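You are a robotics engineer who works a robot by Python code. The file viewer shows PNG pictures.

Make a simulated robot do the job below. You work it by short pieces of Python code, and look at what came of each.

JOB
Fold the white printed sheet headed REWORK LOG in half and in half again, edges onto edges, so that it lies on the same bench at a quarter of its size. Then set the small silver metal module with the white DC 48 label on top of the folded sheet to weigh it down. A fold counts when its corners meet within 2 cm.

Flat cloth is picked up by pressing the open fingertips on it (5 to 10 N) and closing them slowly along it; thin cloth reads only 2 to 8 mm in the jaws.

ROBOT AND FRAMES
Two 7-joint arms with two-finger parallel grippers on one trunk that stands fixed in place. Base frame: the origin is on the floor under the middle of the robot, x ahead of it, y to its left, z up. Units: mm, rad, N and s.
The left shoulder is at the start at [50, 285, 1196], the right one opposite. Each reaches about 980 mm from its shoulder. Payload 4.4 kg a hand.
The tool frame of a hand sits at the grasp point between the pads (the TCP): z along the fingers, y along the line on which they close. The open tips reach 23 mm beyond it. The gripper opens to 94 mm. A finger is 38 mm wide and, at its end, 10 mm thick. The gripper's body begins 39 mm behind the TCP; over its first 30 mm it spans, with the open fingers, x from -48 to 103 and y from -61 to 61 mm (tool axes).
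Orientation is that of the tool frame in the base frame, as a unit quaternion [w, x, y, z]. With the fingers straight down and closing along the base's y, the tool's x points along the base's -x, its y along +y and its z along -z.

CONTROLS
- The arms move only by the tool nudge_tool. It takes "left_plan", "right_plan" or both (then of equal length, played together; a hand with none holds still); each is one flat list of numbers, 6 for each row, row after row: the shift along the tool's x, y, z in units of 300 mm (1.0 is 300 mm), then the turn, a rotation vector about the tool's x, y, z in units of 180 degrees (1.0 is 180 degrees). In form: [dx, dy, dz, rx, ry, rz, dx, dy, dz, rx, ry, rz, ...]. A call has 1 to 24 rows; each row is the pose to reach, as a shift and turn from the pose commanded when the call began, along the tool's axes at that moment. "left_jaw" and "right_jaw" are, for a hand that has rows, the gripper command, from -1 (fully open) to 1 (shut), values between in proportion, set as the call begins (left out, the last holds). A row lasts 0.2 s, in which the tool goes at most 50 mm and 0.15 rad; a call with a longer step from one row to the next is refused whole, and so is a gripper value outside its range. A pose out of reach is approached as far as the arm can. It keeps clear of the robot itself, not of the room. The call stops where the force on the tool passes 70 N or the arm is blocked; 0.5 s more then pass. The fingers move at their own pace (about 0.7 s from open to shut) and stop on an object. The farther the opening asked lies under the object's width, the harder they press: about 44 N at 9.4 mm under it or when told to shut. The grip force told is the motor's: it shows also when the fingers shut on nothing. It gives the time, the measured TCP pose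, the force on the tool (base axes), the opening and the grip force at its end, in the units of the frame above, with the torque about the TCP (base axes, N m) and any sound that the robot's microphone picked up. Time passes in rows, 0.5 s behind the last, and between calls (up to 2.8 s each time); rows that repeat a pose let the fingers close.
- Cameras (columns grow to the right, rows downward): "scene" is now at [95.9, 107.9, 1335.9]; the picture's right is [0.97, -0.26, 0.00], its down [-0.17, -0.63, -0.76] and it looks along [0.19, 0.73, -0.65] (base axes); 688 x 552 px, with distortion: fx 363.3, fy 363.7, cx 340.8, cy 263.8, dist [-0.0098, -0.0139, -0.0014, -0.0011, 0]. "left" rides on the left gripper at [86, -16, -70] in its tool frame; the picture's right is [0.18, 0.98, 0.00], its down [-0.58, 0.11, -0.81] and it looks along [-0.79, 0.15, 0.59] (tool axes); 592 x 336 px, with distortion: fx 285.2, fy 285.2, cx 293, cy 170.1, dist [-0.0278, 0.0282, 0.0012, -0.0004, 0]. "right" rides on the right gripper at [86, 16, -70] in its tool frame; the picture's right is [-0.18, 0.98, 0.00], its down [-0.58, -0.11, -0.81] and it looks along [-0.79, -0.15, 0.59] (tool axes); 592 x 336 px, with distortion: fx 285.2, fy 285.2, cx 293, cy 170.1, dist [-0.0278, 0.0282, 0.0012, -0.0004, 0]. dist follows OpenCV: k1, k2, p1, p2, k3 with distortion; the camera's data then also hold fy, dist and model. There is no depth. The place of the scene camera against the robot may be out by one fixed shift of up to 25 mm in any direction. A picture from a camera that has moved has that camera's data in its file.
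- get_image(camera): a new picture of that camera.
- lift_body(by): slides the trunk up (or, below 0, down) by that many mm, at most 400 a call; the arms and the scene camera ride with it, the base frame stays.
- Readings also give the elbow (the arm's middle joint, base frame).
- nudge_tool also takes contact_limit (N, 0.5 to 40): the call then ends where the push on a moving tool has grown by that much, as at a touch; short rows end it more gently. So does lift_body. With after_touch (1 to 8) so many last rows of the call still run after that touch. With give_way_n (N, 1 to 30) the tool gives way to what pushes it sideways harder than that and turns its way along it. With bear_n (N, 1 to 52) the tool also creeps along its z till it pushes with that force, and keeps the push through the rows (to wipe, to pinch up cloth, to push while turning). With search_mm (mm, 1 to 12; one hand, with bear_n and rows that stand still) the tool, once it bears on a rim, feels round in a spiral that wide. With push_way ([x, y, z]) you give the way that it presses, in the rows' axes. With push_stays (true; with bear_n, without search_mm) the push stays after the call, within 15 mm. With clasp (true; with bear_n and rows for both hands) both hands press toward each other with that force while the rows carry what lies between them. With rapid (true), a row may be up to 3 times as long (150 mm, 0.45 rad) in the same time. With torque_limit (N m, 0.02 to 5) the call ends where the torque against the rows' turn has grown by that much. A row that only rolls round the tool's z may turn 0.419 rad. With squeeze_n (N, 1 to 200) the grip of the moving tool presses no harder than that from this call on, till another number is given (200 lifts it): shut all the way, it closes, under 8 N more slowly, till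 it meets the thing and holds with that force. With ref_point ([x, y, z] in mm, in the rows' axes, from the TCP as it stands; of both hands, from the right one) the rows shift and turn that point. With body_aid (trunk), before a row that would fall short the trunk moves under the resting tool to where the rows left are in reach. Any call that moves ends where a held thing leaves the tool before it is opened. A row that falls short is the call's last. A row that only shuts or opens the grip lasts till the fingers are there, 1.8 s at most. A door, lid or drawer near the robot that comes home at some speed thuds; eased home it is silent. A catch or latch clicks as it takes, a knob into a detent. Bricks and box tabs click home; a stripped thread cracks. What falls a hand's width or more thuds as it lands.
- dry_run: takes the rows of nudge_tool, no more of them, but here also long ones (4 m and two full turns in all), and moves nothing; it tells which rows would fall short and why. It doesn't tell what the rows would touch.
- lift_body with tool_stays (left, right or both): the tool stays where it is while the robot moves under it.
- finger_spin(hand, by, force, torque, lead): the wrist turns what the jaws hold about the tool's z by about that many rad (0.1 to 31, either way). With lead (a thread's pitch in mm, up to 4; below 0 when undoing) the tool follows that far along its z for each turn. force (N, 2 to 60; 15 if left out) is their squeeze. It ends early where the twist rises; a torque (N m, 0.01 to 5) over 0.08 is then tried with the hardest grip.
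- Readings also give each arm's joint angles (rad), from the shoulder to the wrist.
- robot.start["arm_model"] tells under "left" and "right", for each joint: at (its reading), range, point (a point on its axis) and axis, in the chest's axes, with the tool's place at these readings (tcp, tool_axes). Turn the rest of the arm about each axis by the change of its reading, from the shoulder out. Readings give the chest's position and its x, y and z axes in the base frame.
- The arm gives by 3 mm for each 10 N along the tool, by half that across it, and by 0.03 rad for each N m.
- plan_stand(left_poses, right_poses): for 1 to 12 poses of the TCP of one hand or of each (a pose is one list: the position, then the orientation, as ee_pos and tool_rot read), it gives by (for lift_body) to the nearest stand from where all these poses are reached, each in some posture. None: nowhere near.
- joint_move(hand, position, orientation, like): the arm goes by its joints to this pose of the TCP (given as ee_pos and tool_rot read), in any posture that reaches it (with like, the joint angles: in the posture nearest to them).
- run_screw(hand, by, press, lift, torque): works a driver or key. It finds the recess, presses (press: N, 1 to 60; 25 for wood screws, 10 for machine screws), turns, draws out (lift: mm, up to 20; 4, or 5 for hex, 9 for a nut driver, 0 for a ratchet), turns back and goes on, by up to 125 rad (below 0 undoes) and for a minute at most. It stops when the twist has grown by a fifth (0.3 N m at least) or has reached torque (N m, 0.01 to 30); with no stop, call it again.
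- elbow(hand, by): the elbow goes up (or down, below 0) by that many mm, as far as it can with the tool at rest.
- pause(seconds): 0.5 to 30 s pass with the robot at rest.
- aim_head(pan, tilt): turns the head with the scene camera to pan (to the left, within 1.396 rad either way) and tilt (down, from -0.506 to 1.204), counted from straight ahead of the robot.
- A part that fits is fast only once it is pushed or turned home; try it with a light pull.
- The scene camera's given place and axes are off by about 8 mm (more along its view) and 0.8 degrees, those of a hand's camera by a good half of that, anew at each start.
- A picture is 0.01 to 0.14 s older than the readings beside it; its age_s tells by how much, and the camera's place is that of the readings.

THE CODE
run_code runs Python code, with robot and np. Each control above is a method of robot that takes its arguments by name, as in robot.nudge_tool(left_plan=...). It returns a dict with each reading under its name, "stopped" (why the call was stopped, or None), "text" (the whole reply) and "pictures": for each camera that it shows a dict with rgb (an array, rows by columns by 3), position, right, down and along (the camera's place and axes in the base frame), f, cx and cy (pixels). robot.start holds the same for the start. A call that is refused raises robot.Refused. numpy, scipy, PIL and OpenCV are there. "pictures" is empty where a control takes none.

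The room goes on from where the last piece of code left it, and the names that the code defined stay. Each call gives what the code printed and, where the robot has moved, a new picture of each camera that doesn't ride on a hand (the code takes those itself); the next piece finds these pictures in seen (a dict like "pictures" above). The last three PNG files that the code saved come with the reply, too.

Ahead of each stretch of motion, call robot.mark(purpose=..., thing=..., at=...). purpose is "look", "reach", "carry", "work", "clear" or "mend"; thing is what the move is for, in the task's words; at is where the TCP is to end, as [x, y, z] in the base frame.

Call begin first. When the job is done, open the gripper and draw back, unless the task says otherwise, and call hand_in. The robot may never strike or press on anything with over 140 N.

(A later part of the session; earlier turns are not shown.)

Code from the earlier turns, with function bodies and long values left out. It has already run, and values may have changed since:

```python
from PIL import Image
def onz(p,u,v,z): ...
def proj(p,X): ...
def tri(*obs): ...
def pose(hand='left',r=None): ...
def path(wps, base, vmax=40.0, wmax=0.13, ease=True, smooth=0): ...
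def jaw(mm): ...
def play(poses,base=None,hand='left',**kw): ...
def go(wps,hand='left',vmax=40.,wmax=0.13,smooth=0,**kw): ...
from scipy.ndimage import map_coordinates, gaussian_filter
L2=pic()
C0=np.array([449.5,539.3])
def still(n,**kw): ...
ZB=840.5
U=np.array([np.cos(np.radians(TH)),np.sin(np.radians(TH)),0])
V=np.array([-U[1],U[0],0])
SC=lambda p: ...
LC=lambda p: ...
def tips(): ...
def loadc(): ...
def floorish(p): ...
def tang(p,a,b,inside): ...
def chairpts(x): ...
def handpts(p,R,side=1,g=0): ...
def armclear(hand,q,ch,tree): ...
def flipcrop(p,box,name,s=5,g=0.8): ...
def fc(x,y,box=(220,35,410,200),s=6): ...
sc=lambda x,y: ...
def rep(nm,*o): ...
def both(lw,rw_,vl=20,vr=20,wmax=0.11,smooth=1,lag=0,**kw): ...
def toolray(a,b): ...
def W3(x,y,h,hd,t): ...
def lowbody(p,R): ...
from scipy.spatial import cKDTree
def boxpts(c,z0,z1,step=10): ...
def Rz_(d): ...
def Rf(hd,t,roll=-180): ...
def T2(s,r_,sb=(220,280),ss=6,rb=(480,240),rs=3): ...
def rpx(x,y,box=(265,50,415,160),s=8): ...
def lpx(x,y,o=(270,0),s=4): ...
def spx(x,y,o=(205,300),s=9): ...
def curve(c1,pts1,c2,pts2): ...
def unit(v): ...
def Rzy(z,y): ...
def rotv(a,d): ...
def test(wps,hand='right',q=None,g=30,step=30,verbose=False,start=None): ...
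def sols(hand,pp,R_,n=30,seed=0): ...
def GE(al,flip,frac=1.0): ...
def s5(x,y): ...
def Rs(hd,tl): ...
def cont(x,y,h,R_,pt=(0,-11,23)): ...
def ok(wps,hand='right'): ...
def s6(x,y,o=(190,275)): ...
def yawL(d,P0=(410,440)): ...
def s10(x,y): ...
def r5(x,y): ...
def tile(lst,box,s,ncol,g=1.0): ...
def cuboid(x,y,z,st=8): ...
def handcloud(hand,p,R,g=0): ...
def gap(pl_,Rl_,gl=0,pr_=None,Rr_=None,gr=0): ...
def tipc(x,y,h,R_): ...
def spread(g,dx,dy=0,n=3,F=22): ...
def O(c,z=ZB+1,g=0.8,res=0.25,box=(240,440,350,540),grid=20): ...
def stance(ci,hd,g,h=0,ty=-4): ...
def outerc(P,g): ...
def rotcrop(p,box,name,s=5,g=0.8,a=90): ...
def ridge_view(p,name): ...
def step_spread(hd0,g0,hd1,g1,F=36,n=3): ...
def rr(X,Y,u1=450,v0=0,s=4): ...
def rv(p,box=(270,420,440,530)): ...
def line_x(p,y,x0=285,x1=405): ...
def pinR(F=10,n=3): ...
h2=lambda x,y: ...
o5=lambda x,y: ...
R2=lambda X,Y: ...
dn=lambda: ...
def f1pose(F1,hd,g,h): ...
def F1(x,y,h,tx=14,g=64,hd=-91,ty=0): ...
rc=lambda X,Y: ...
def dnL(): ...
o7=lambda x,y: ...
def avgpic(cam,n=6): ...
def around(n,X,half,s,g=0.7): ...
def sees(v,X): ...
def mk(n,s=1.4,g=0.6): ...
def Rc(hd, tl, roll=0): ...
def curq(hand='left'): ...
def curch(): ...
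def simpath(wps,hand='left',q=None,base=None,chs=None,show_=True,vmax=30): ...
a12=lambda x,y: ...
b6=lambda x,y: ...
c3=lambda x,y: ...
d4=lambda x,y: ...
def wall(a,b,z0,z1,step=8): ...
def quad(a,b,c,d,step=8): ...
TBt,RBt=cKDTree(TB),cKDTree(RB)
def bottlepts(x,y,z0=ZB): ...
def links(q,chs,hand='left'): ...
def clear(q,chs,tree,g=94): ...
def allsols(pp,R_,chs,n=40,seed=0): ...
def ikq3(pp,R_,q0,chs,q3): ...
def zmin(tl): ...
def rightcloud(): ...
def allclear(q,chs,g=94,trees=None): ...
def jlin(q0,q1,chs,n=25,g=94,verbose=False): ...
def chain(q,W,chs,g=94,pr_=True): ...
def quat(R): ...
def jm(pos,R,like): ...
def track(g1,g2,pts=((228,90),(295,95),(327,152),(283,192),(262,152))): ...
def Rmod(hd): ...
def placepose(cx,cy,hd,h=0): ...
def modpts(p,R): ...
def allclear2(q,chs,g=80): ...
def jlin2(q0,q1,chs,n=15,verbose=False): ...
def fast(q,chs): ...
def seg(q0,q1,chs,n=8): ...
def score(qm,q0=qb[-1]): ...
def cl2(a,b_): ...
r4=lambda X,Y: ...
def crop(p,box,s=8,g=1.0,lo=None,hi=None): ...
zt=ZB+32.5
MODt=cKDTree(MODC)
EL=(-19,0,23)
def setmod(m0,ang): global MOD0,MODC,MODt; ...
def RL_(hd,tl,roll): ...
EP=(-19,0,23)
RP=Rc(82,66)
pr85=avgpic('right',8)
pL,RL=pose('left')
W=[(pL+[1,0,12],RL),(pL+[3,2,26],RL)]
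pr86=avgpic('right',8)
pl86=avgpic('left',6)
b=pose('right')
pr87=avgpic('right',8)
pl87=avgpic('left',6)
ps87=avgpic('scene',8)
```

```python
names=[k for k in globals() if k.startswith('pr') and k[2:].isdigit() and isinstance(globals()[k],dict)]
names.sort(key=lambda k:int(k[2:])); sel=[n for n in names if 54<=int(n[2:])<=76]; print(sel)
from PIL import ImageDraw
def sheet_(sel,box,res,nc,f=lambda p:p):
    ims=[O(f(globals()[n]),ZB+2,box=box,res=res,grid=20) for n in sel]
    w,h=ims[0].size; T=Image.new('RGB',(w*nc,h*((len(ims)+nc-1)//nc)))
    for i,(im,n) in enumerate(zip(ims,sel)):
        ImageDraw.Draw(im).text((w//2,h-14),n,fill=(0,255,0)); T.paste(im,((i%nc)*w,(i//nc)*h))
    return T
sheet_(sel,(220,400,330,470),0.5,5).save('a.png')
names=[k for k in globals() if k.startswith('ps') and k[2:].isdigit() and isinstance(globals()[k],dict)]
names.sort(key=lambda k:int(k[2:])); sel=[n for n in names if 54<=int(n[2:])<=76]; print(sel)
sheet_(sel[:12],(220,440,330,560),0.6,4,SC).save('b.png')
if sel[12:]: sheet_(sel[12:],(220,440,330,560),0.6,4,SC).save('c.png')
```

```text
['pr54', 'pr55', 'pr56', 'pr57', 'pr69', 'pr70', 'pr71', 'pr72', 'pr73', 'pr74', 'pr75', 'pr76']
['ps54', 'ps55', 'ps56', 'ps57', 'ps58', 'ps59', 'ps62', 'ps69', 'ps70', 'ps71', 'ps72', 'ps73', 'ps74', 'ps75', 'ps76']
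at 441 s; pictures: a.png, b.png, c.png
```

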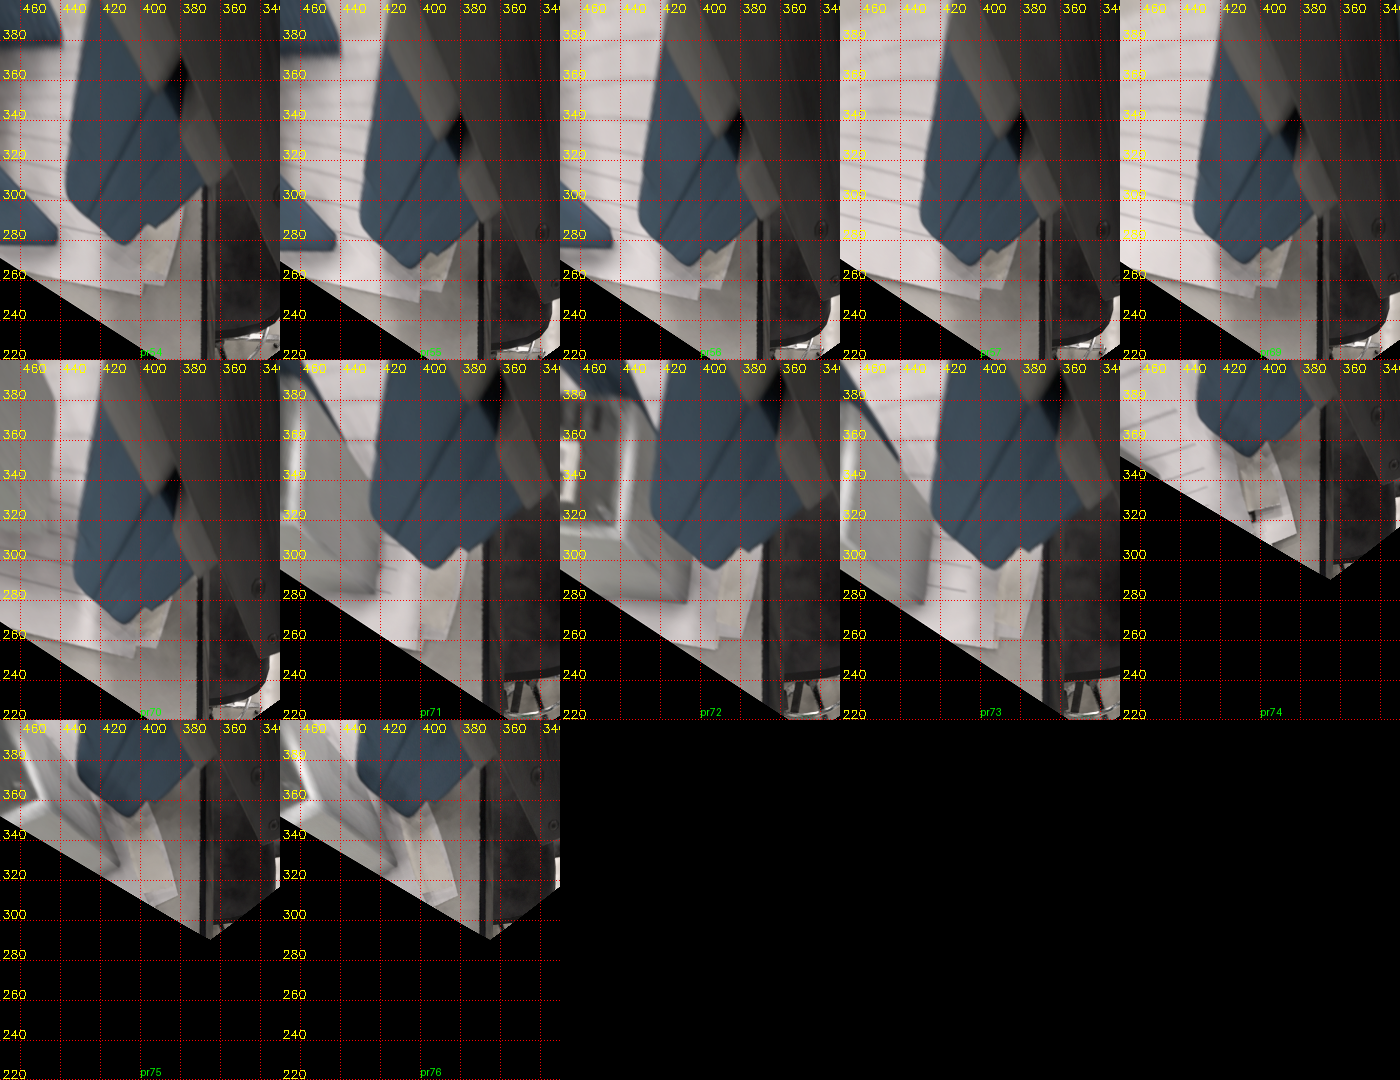

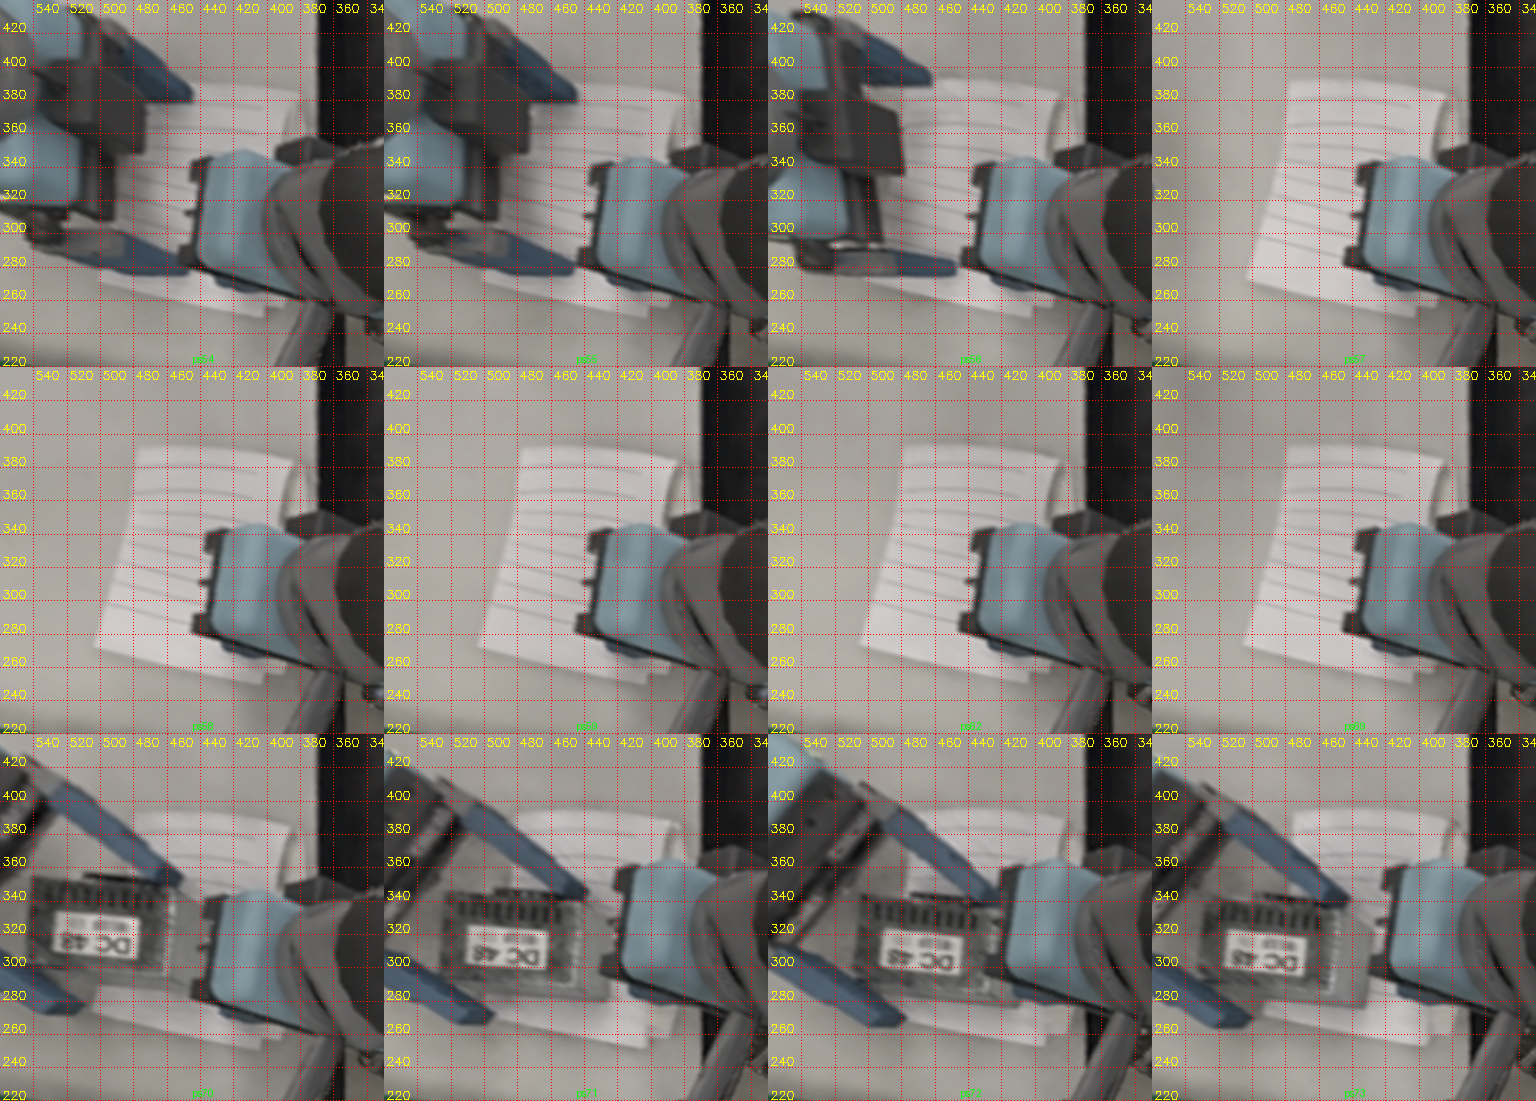

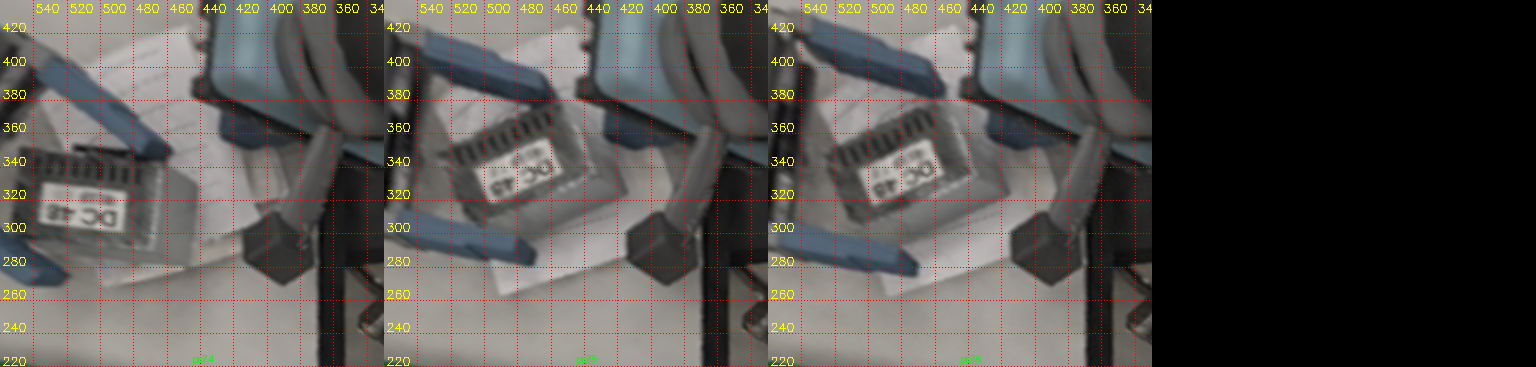

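```python
b=pose('right')
robot.mark(purpose='mend',thing='folded REWORK LOG sheet, even up the corners',at=[float(v) for v in b[0]])
r=pinR(42,6)
b=pose('right')
r=play([b]*8,b,'right',bear_n=42,push_way=dn(),push_stays=True,right_jaw=jaw(7),squeeze_n=13)
pr88=avgpic('right',8); pl88=avgpic('left',6); ps88=avgpic('scene',8)
O(pr88,ZB+2,box=(260,360,360,440),res=0.1,grid=10).save('b.png')
Image.fromarray(pl88['rgb']).resize((1184,672),Image.LANCZOS).save('a.png')
Image.fromarray(pr88['rgb']).resize((1184,672),Image.LANCZOS).save('c.png')
```

```text
t 441.9 stopped None pos [298.1, 385.2, 868.0] F [2.9, -1.2, 41.5] T [0.52, -0.11, -0.06] open 15.2 grip 6.6 elbow [304.8, -155.7, 875.1] q [0.682, -0.264, -1.525, 1.501, -2.794, 0.621, 0.36] chest z 1184.4
  > right joints allow a turn about the tool's z of: [0.0, -3.665]
t 444.3 stopped None pos [298.1, 385.2, 868.0] F [3.0, -1.7, 41.8] T [0.53, -0.09, -0.08] open 15.1 grip 11.1 elbow [304.8, -155.7, 875.1] q [0.682, -0.264, -1.525, 1.501, -2.787, 0.62, 0.356] chest z 1184.3
  > right joints allow a turn about the tool's z of: [0.0, -3.665]
at 444 s; pictures: scene, b.png, a.png, c.png
```

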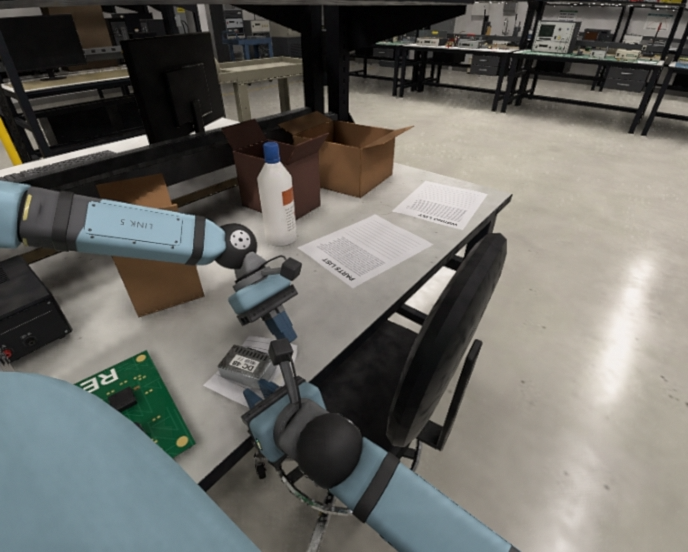

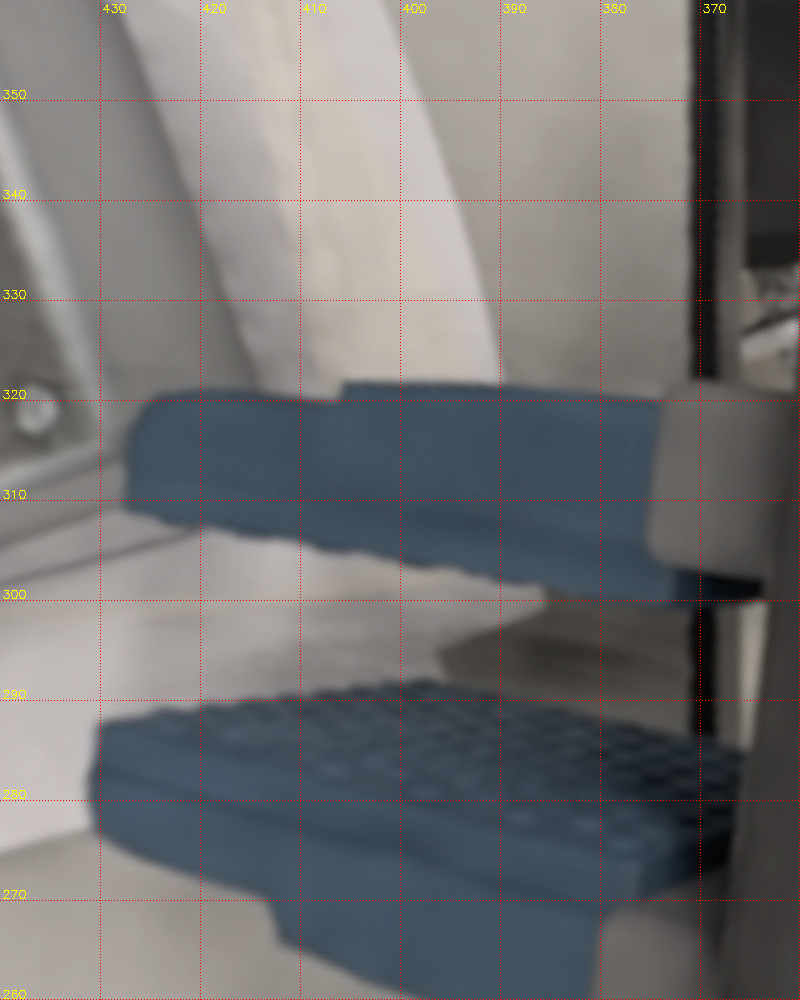

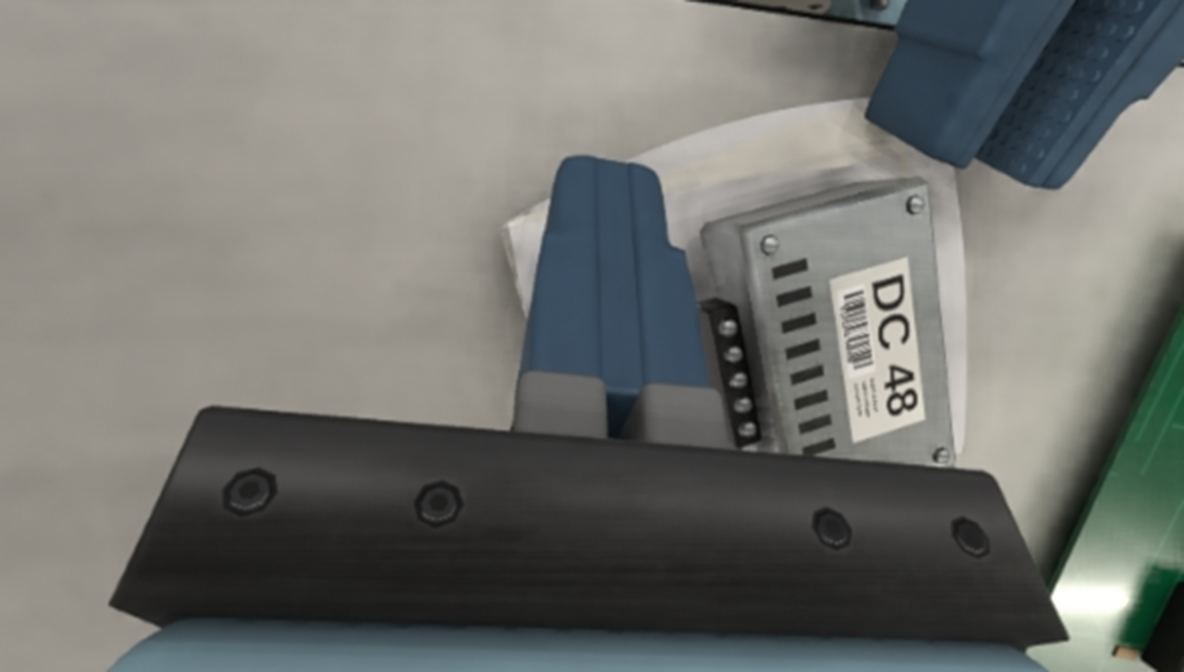

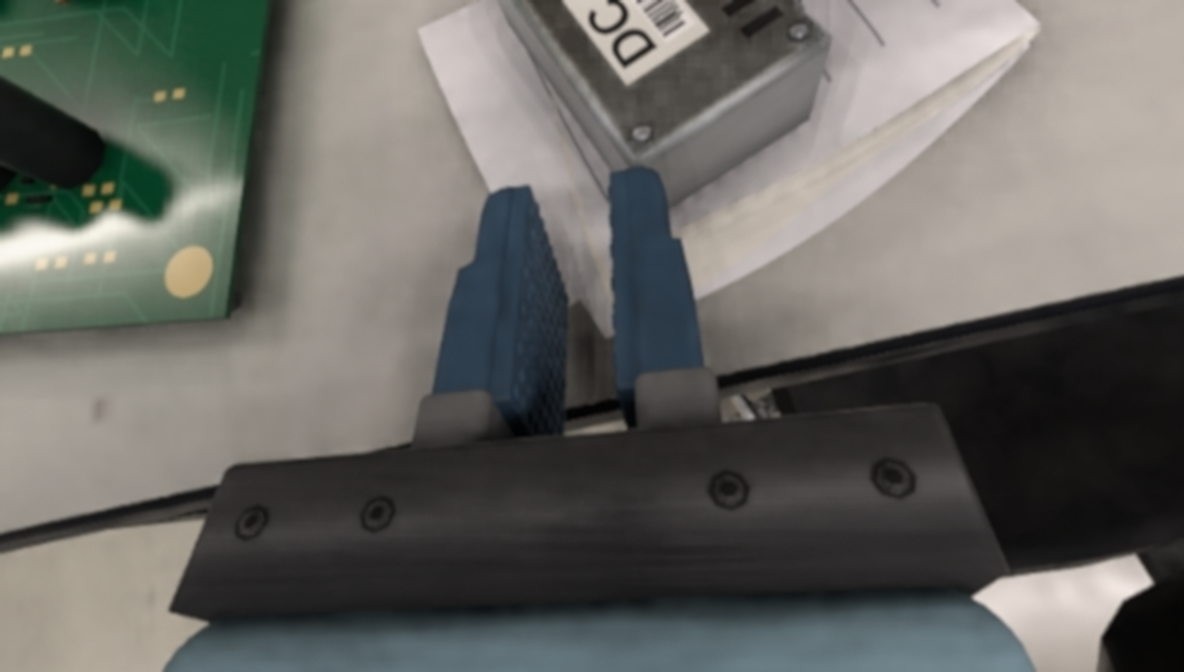

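```python
O(pr88,ZB+2,box=(300,430,380,490),res=0.13,grid=10).save('a.png')
O(LC(pl88),ZB+2,box=(300,430,380,490),res=0.13,grid=10).save('b.png')
L88=LC(pl88)
t0=onz(L88,*h2(925,179),zt); t1=onz(L88,*h2(738,228),zt); print(t0,t1,np.linalg.norm(t1-t0),np.degrees(np.arctan2(*(t1-t0)[[1,0]])))
print(onz(pr88,*h2(636,160),zt),onz(pr88,*h2(830,38),zt))
print('hinge end',tri((L88,*h2(503,224)),(pr88,*h2(1040,24))))
b=pose('right'); print(b[0]+b[1]@np.array(EP,float))
```

```text
[315.2 414.8 873. ] [360.5 430.5 873. ] 48.016873790518424 19.11209160058334
[314.9 411.4 873. ] [356.5 426.2 873. ]
hinge end (array([415.2, 435.5, 843.1]), [array([0.9, 1.3]), array([1.7, 0.8])])
[299.7 398.8 841.5]
at 444 s; pictures: a.png, b.png
```

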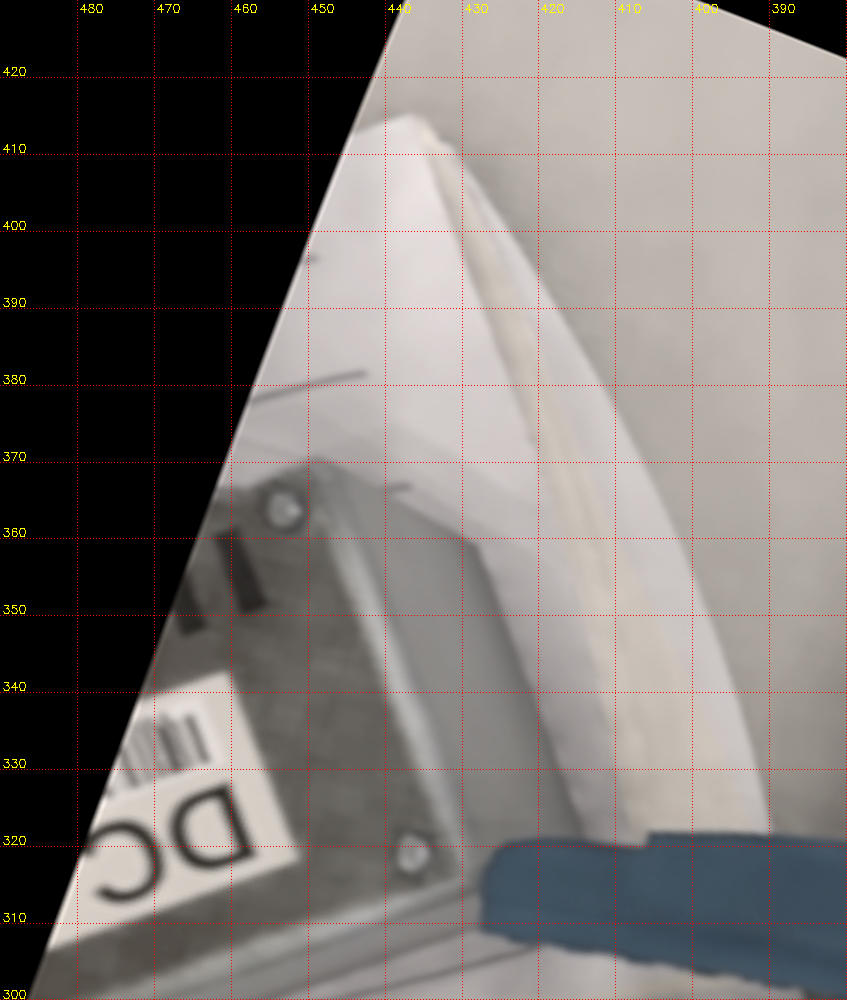

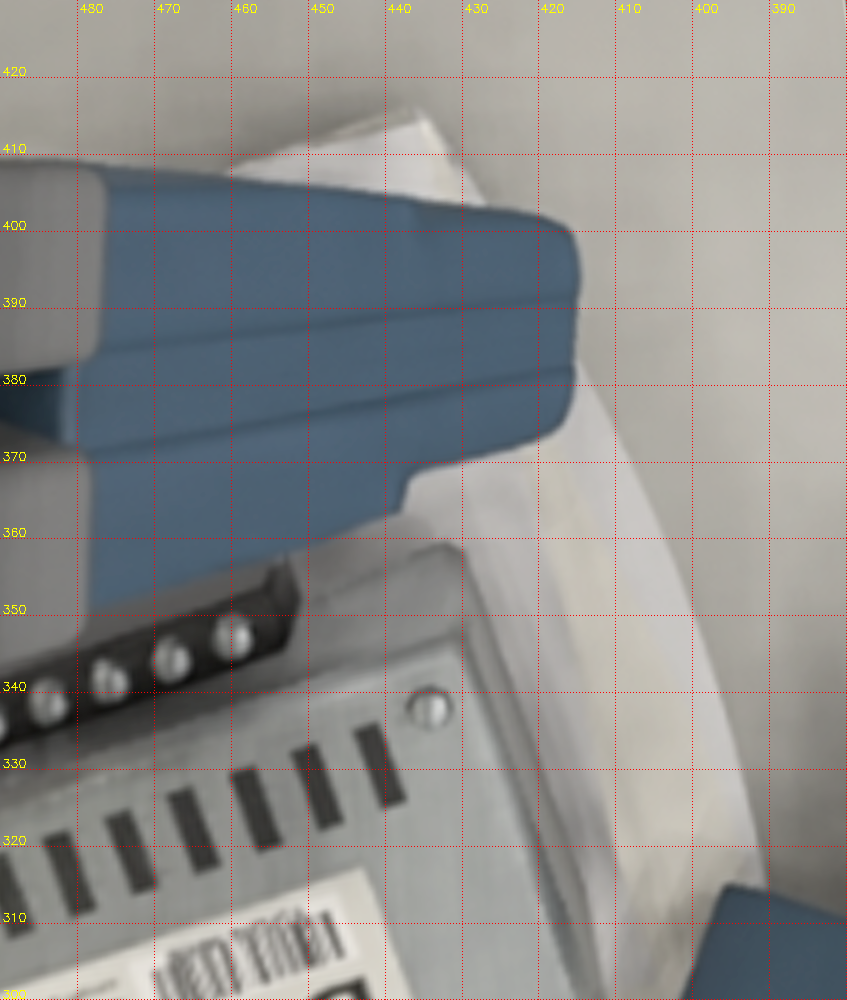

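```python
for nm in ('L2','L1'):
    p=LC(globals()[nm]) if 'tool' in globals()[nm] else globals()[nm]
    us=np.arange(-150,150,0.25); prof=0
    for vv_ in np.arange(20,80,2.):
        X=np.r_[C0,ZB]+us[:,None]*U+vv_*V; uv=proj(p,X)
        prof=prof+map_coordinates(p['rgb'].astype(float).mean(2),[uv[:,1],uv[:,0]],order=1,cval=0)
    prof/=30
    from scipy.signal import find_peaks
    pk,_=find_peaks(gaussian_filter(prof,20)-gaussian_filter(prof,2),height=1.5,distance=16); print(nm,np.round(139.7-us[pk],1)[::-1])
O(LC(L2),ZB,box=(280,620,380,700),res=0.4,grid=0).save('a.png')
```

```text
L2 [ -3.3  26.4  39.9  52.9  66.4  70.9  79.9  85.9 102.4 120.4 133.2 157.  164.4 171.7 179.2 186.4 194.  202.4 215.4 219.7 223.7 231.2 238.4 256.2 265.4 284.2]
L1 [ -2.8  27.2  40.4  53.2  66.7  79.7  93.7 107.  120.2 133.  156.4 163.7 171.  178.2 185.4 193.  200.2 207.4 214.7 222.  229.2 236.7 254.4 262.7 281.7]
at 444 s; pictures: a.png
```

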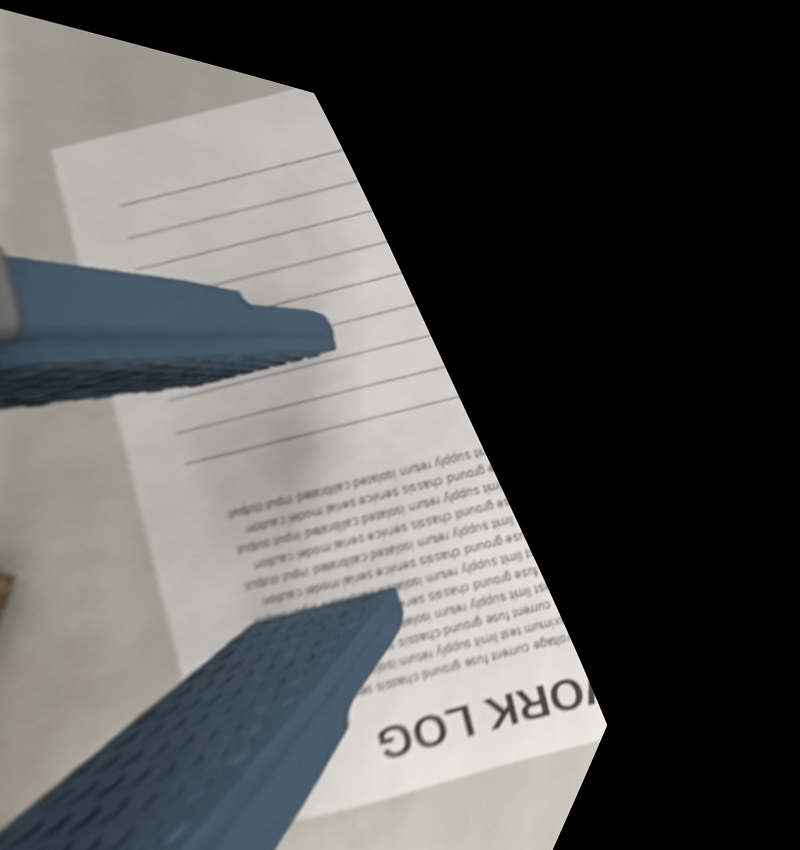

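```python
setmod(np.array([314.8,413.5,873.]),np.radians(19.3))
RPm=pose('right')[1]
Rpin=cont(314,396,0,RP,EP); RHn=cKDTree(handcloud('right',*Rpin,0)); RHc=cKDTree(handcloud('right',*pose('right'),15))
print('right pin vs module',MODt.query(handcloud('right',*Rpin,0))[0].min())
for hd,tl in ((-100,42),(-110,42),(-110,36),(-120,42)):
    R=Rc(hd,tl); W=[cont(380,434,14,R,EL),cont(378,433,2,R,EL)]
    out=simpath(W,'left',show_=False,vmax=12)
    cl=[allclear(q,curch(),0,dict(tall=TBt,rightnow=RHc,rightnext=RHn,mod=MODt)) for p,R_,q,e,pts in out]
    print(hd,tl,'elbow max',max(o[4][3][2] for o in out).round(),np.round(out[-1][2],2).tolist(),{k:round(min(c[k] for c in cl),1) for k in cl[0]})
```

```text
right pin vs module 3.397921990867419
-100 42 elbow max 1171.0 [-0.03, 1.51, -0.44, 2.01, -1.03, 1.07, -1.61] {'tall': np.float64(70.7), 'rightnow': np.float64(41.0), 'rightnext': np.float64(29.4), 'mod': np.float64(3.0), 'shelf': np.float64(110.3), 'bench': np.float64(2.0)}
-110 42 elbow max 1162.0 [0.05, 1.42, -0.44, 1.98, -1.1, 1.26, -1.67] {'tall': np.float64(67.1), 'rightnow': np.float64(35.8), 'rightnext': np.float64(25.9), 'mod': np.float64(5.2), 'shelf': np.float64(116.4), 'bench': np.float64(2.0)}
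-110 36 elbow max 1167.0 [0.05, 1.43, -0.44, 2.02, -1.22, 1.24, -1.59] {'tall': np.float64(70.8), 'rightnow': np.float64(27.3), 'rightnext': np.float64(14.9), 'mod': np.float64(4.6), 'shelf': np.float64(112.8), 'bench': np.float64(2.0)}
-120 42 elbow max 1162.0 [0.13, 1.35, -0.46, 1.95, -1.17, 1.44, -1.75] {'tall': np.float64(64.7), 'rightnow': np.float64(32.6), 'rightnext': np.float64(25.4), 'mod': np.float64(3.0), 'shelf': np.float64(116.3), 'bench': np.float64(2.0)}
at 444 s; pictures: none, as the robot has not moved
```

```python
RL2=Rc(-108,42)
W=[cont(382,435,16,RL2,EL),cont(378.5,433,7,RL2,EL),cont(378.5,433,2.5,RL2,EL)]
robot.mark(purpose='mend',thing='folded REWORK LOG sheet, even up the corners',at=[float(v) for v in W[-1][0]])
if ok(W,'left'):
    go(W,'left',vmax=9,wmax=0.08,smooth=1)
    still(3,bear_n=11,push_way=dnL(),push_stays=True)
    b=pose('left'); print('left contact',b[0]+b[1]@np.array(EL,float))
    b=pose('right')
    r=play([(b[0]+[0,0,z],b[1]) for z in (6,12,18,24)],b,'right',right_jaw=jaw(15),squeeze_n=30)
    b=pose('right'); print('right contact',b[0]+b[1]@np.array(EP,float),b[1].round(3).tolist())
pr89=avgpic('right',8); pl89=avgpic('left',6)
O(pr89,ZB+2,box=(260,360,360,440),res=0.1,grid=10).save('b.png')
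Image.fromarray(pl89['rgb']).resize((1184,672),Image.LANCZOS).save('a.png')
Image.fromarray(pr89['rgb']).resize((1184,672),Image.LANCZOS).save('c.png')
```

```text
every row is in reach
t 446.6 stopped None pos [380.1, 432.6, 872.2] F [-1.2, -1.9, 2.8] T [-0.04, 0.04, -0.02] open 0.0 grip 23.4 elbow [69.8, 700.3, 1117.5] q [0.026, 1.426, -0.431, 1.974, -1.094, 1.232, -1.663] chest z 1184.2
  > left joints allow a turn about the tool's z of: [1.396, -4.712]
t 447.4 stopped None pos [380.3, 432.4, 871.9] F [-5.0, -0.5, 11.3] T [-0.03, 0.14, 0.01] open 0.0 grip 23.7 elbow [67.9, 697.1, 1114.4] q [0.028, 1.419, -0.431, 1.969, -1.094, 1.239, -1.663] chest z 1184.7
  > left joints allow a turn about the tool's z of: [1.396, -4.712]
left contact [380.  431.  842.1]
t 449.4 stopped None pos [299.2, 387.1, 873.0] F [-0.4, 0.6, 0.3] T [0.0, 0.0, -0.04] open 14.4 grip 0.0 elbow [309.9, -152.2, 884.4] q [0.707, -0.276, -1.527, 1.508, -2.768, 0.677, 0.361] chest z 1184.2
  > right joints allow a turn about the tool's z of: [0.0, -3.84]
right contact [300.9 399.5 845.9] [[0.048, 0.993, 0.112], [0.431, -0.122, 0.894], [0.901, 0.005, -0.433]]
at 449 s; pictures: scene, b.png, a.png, c.png
```

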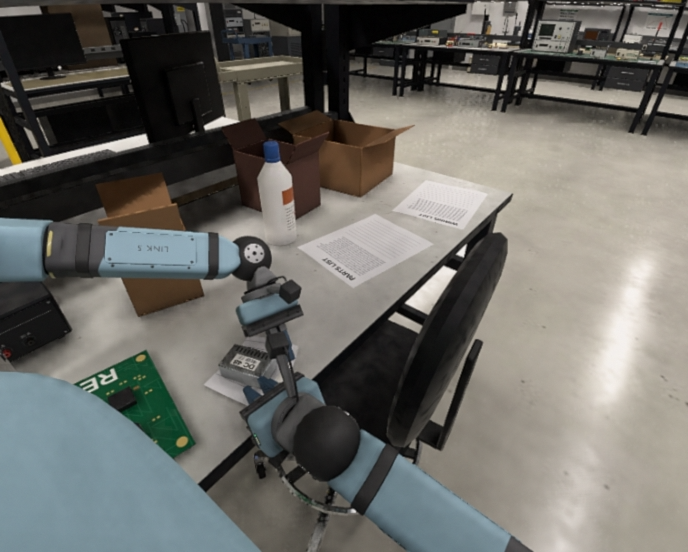

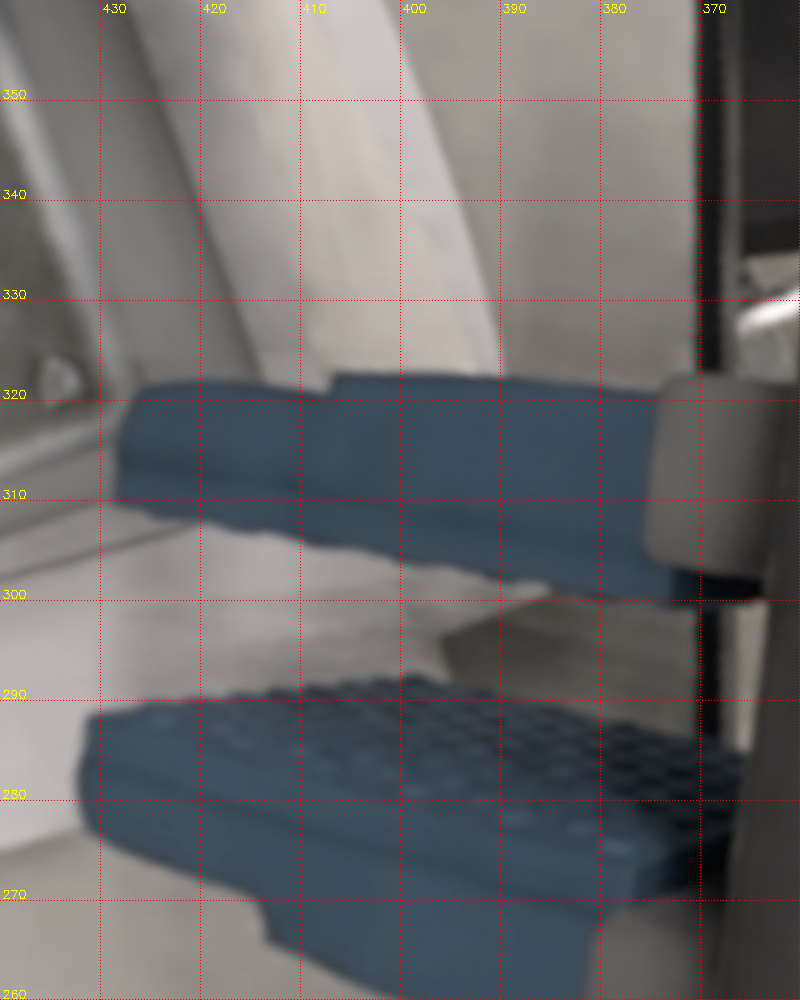

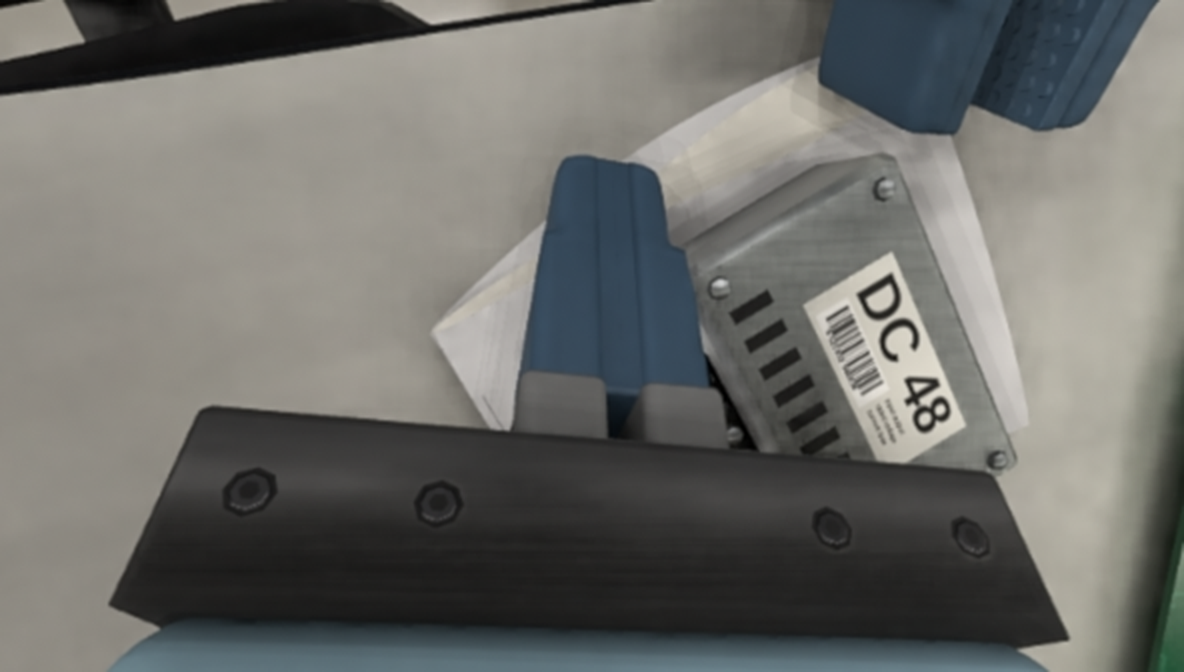

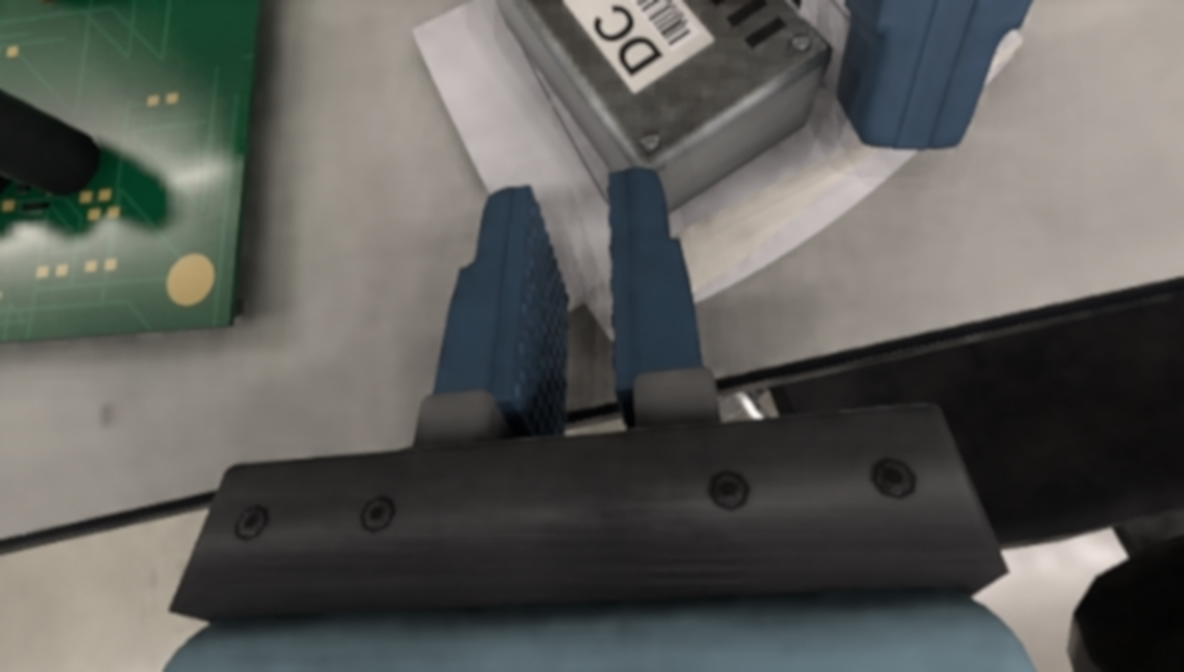

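```python
b=pose('right')
W=[(b[0]+[3,-3,5],b[1]),(b[0]+[14,-5,4],b[1]),(b[0]+[14.5,-4,-3.5],b[1])]
robot.mark(purpose='mend',thing='folded REWORK LOG sheet, even up the corners',at=[float(v) for v in W[-1][0]])
if ok(W):
    go(W,'right',vmax=5,smooth=1,right_jaw=1.0)
    pinR(30,5)
pr90=avgpic('right',8); pl90=avgpic('left',6)
O(pr90,ZB+2,box=(260,360,360,440),res=0.1,grid=10).save('b.png')
Image.fromarray(pl90['rgb']).resize((1184,672),Image.LANCZOS).save('a.png')
b=pose('right'); print('right contact',b[0]+b[1]@np.array(EP,float))
```

```text
every row is in reach
t 451.1 stopped None pos [312.8, 382.4, 869.4] F [0.5, 0.2, 0.8] T [0.0, 0.01, 0.01] open 0.0 grip 33.7 elbow [319.7, -155.6, 887.0] q [0.733, -0.258, -1.529, 1.497, -2.742, 0.649, 0.358] chest z 1184.4
  > right joints allow a turn about the tool's z of: [0.0, -3.84]
t 452.3 stopped None pos [312.3, 382.2, 868.7] F [4.8, -0.8, 30.5] T [0.43, -0.15, -0.04] open 0.0 grip 34.1 elbow [316.4, -157.3, 883.4] q [0.717, -0.255, -1.525, 1.492, -2.756, 0.616, 0.353] chest z 1184.8
  > right joints allow a turn about the tool's z of: [0.0, -3.84]
right contact [314.1 395.4 842. ]
at 452 s; pictures: scene, b.png, a.png
```

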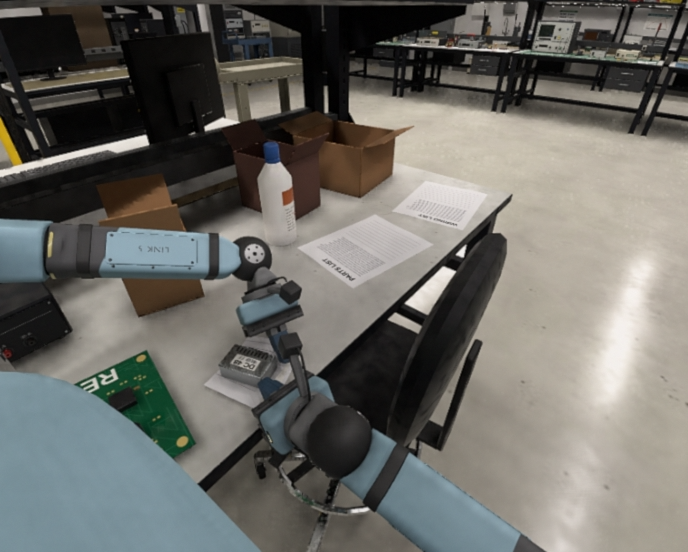

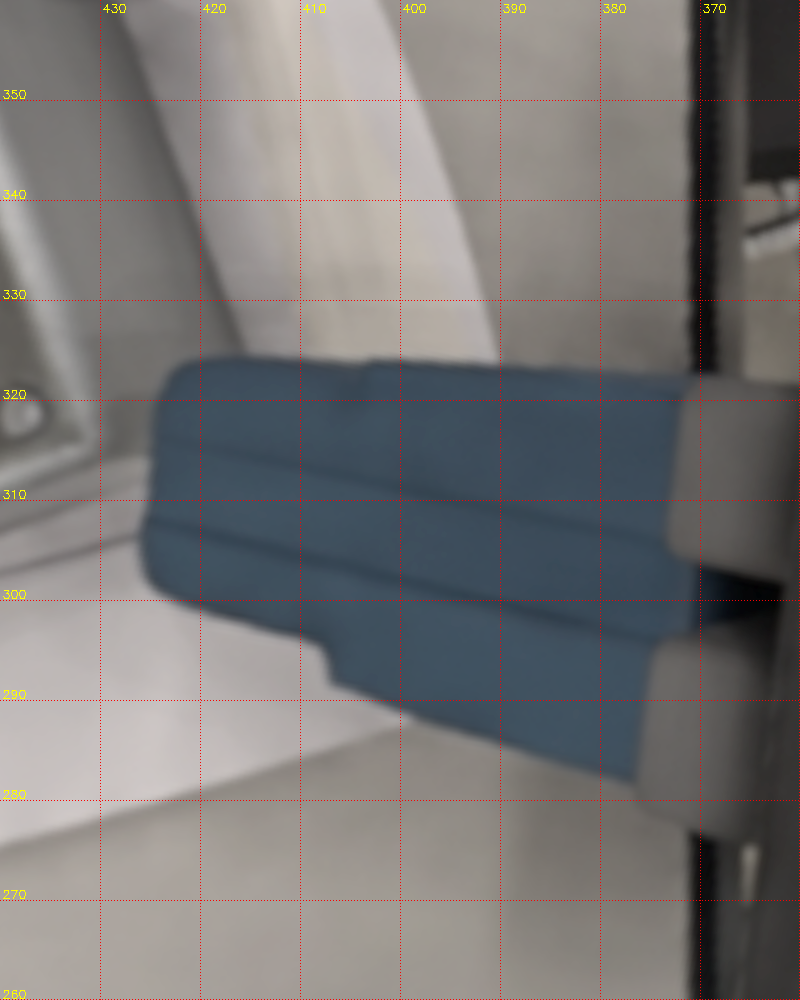

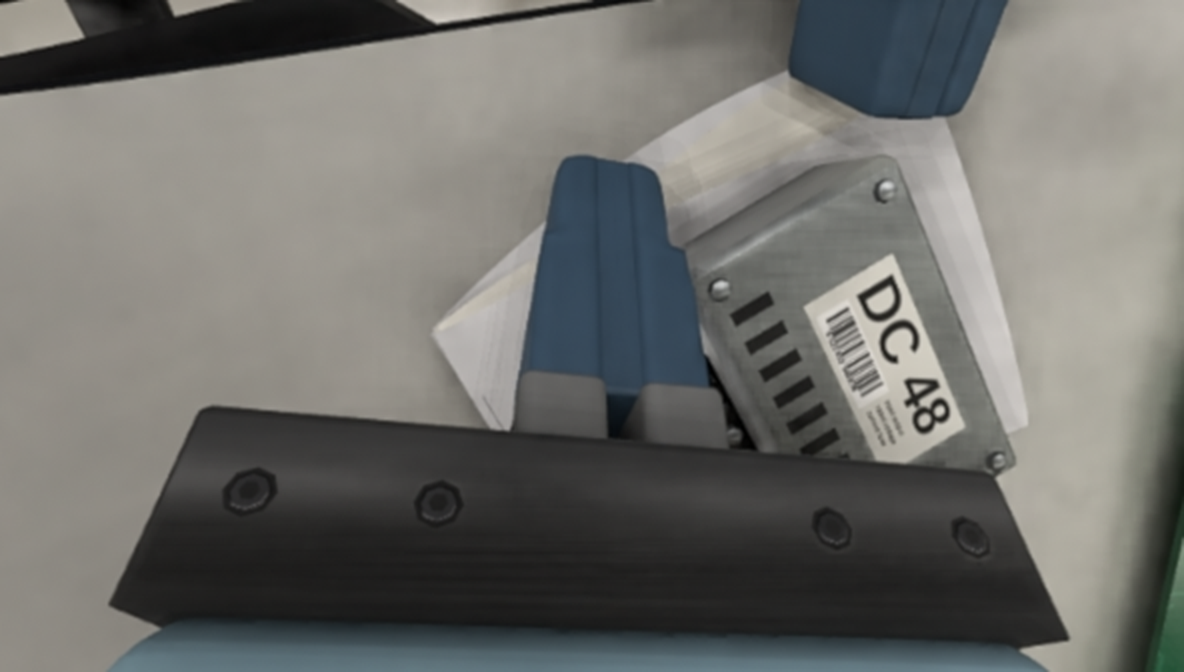

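```python
b=pose('left'); e=(b[0]+[9.5,3.2,0],b[1])
robot.mark(purpose='mend',thing='folded REWORK LOG sheet, even up the corners',at=[float(v) for v in e[0]])
if ok([e],'left'):
    r=play(path([e],b,vmax=1.2),b,'left',bear_n=14,push_way=dnL(),push_stays=True); print('R',r['right_force'],r['right_torque'])
pr91=avgpic('right',8); pl91=avgpic('left',6)
O(pr91,ZB+2,box=(260,360,360,440),res=0.1,grid=10).save('b.png')
Image.fromarray(pl91['rgb']).resize((1184,672),Image.LANCZOS).save('a.png')
Image.fromarray(pr91['rgb']).resize((1184,672),Image.LANCZOS).save('c.png')
```

```text
every row is in reach
t 454.6 stopped None pos [387.7, 436.5, 871.4] F [-12.3, -4.7, 15.0] T [-0.12, 0.35, -0.03] open 0.0 grip 23.9 elbow [70.6, 694.8, 1100.4] q [0.058, 1.389, -0.435, 1.944, -1.105, 1.279, -1.653] chest z 1185.1
  > left joints allow a turn about the tool's z of: [1.396, -4.712]
R [6.3, 1.4, 29.4] [0.43, -0.22, -0.14]
at 455 s; pictures: scene, b.png, a.png, c.png
```

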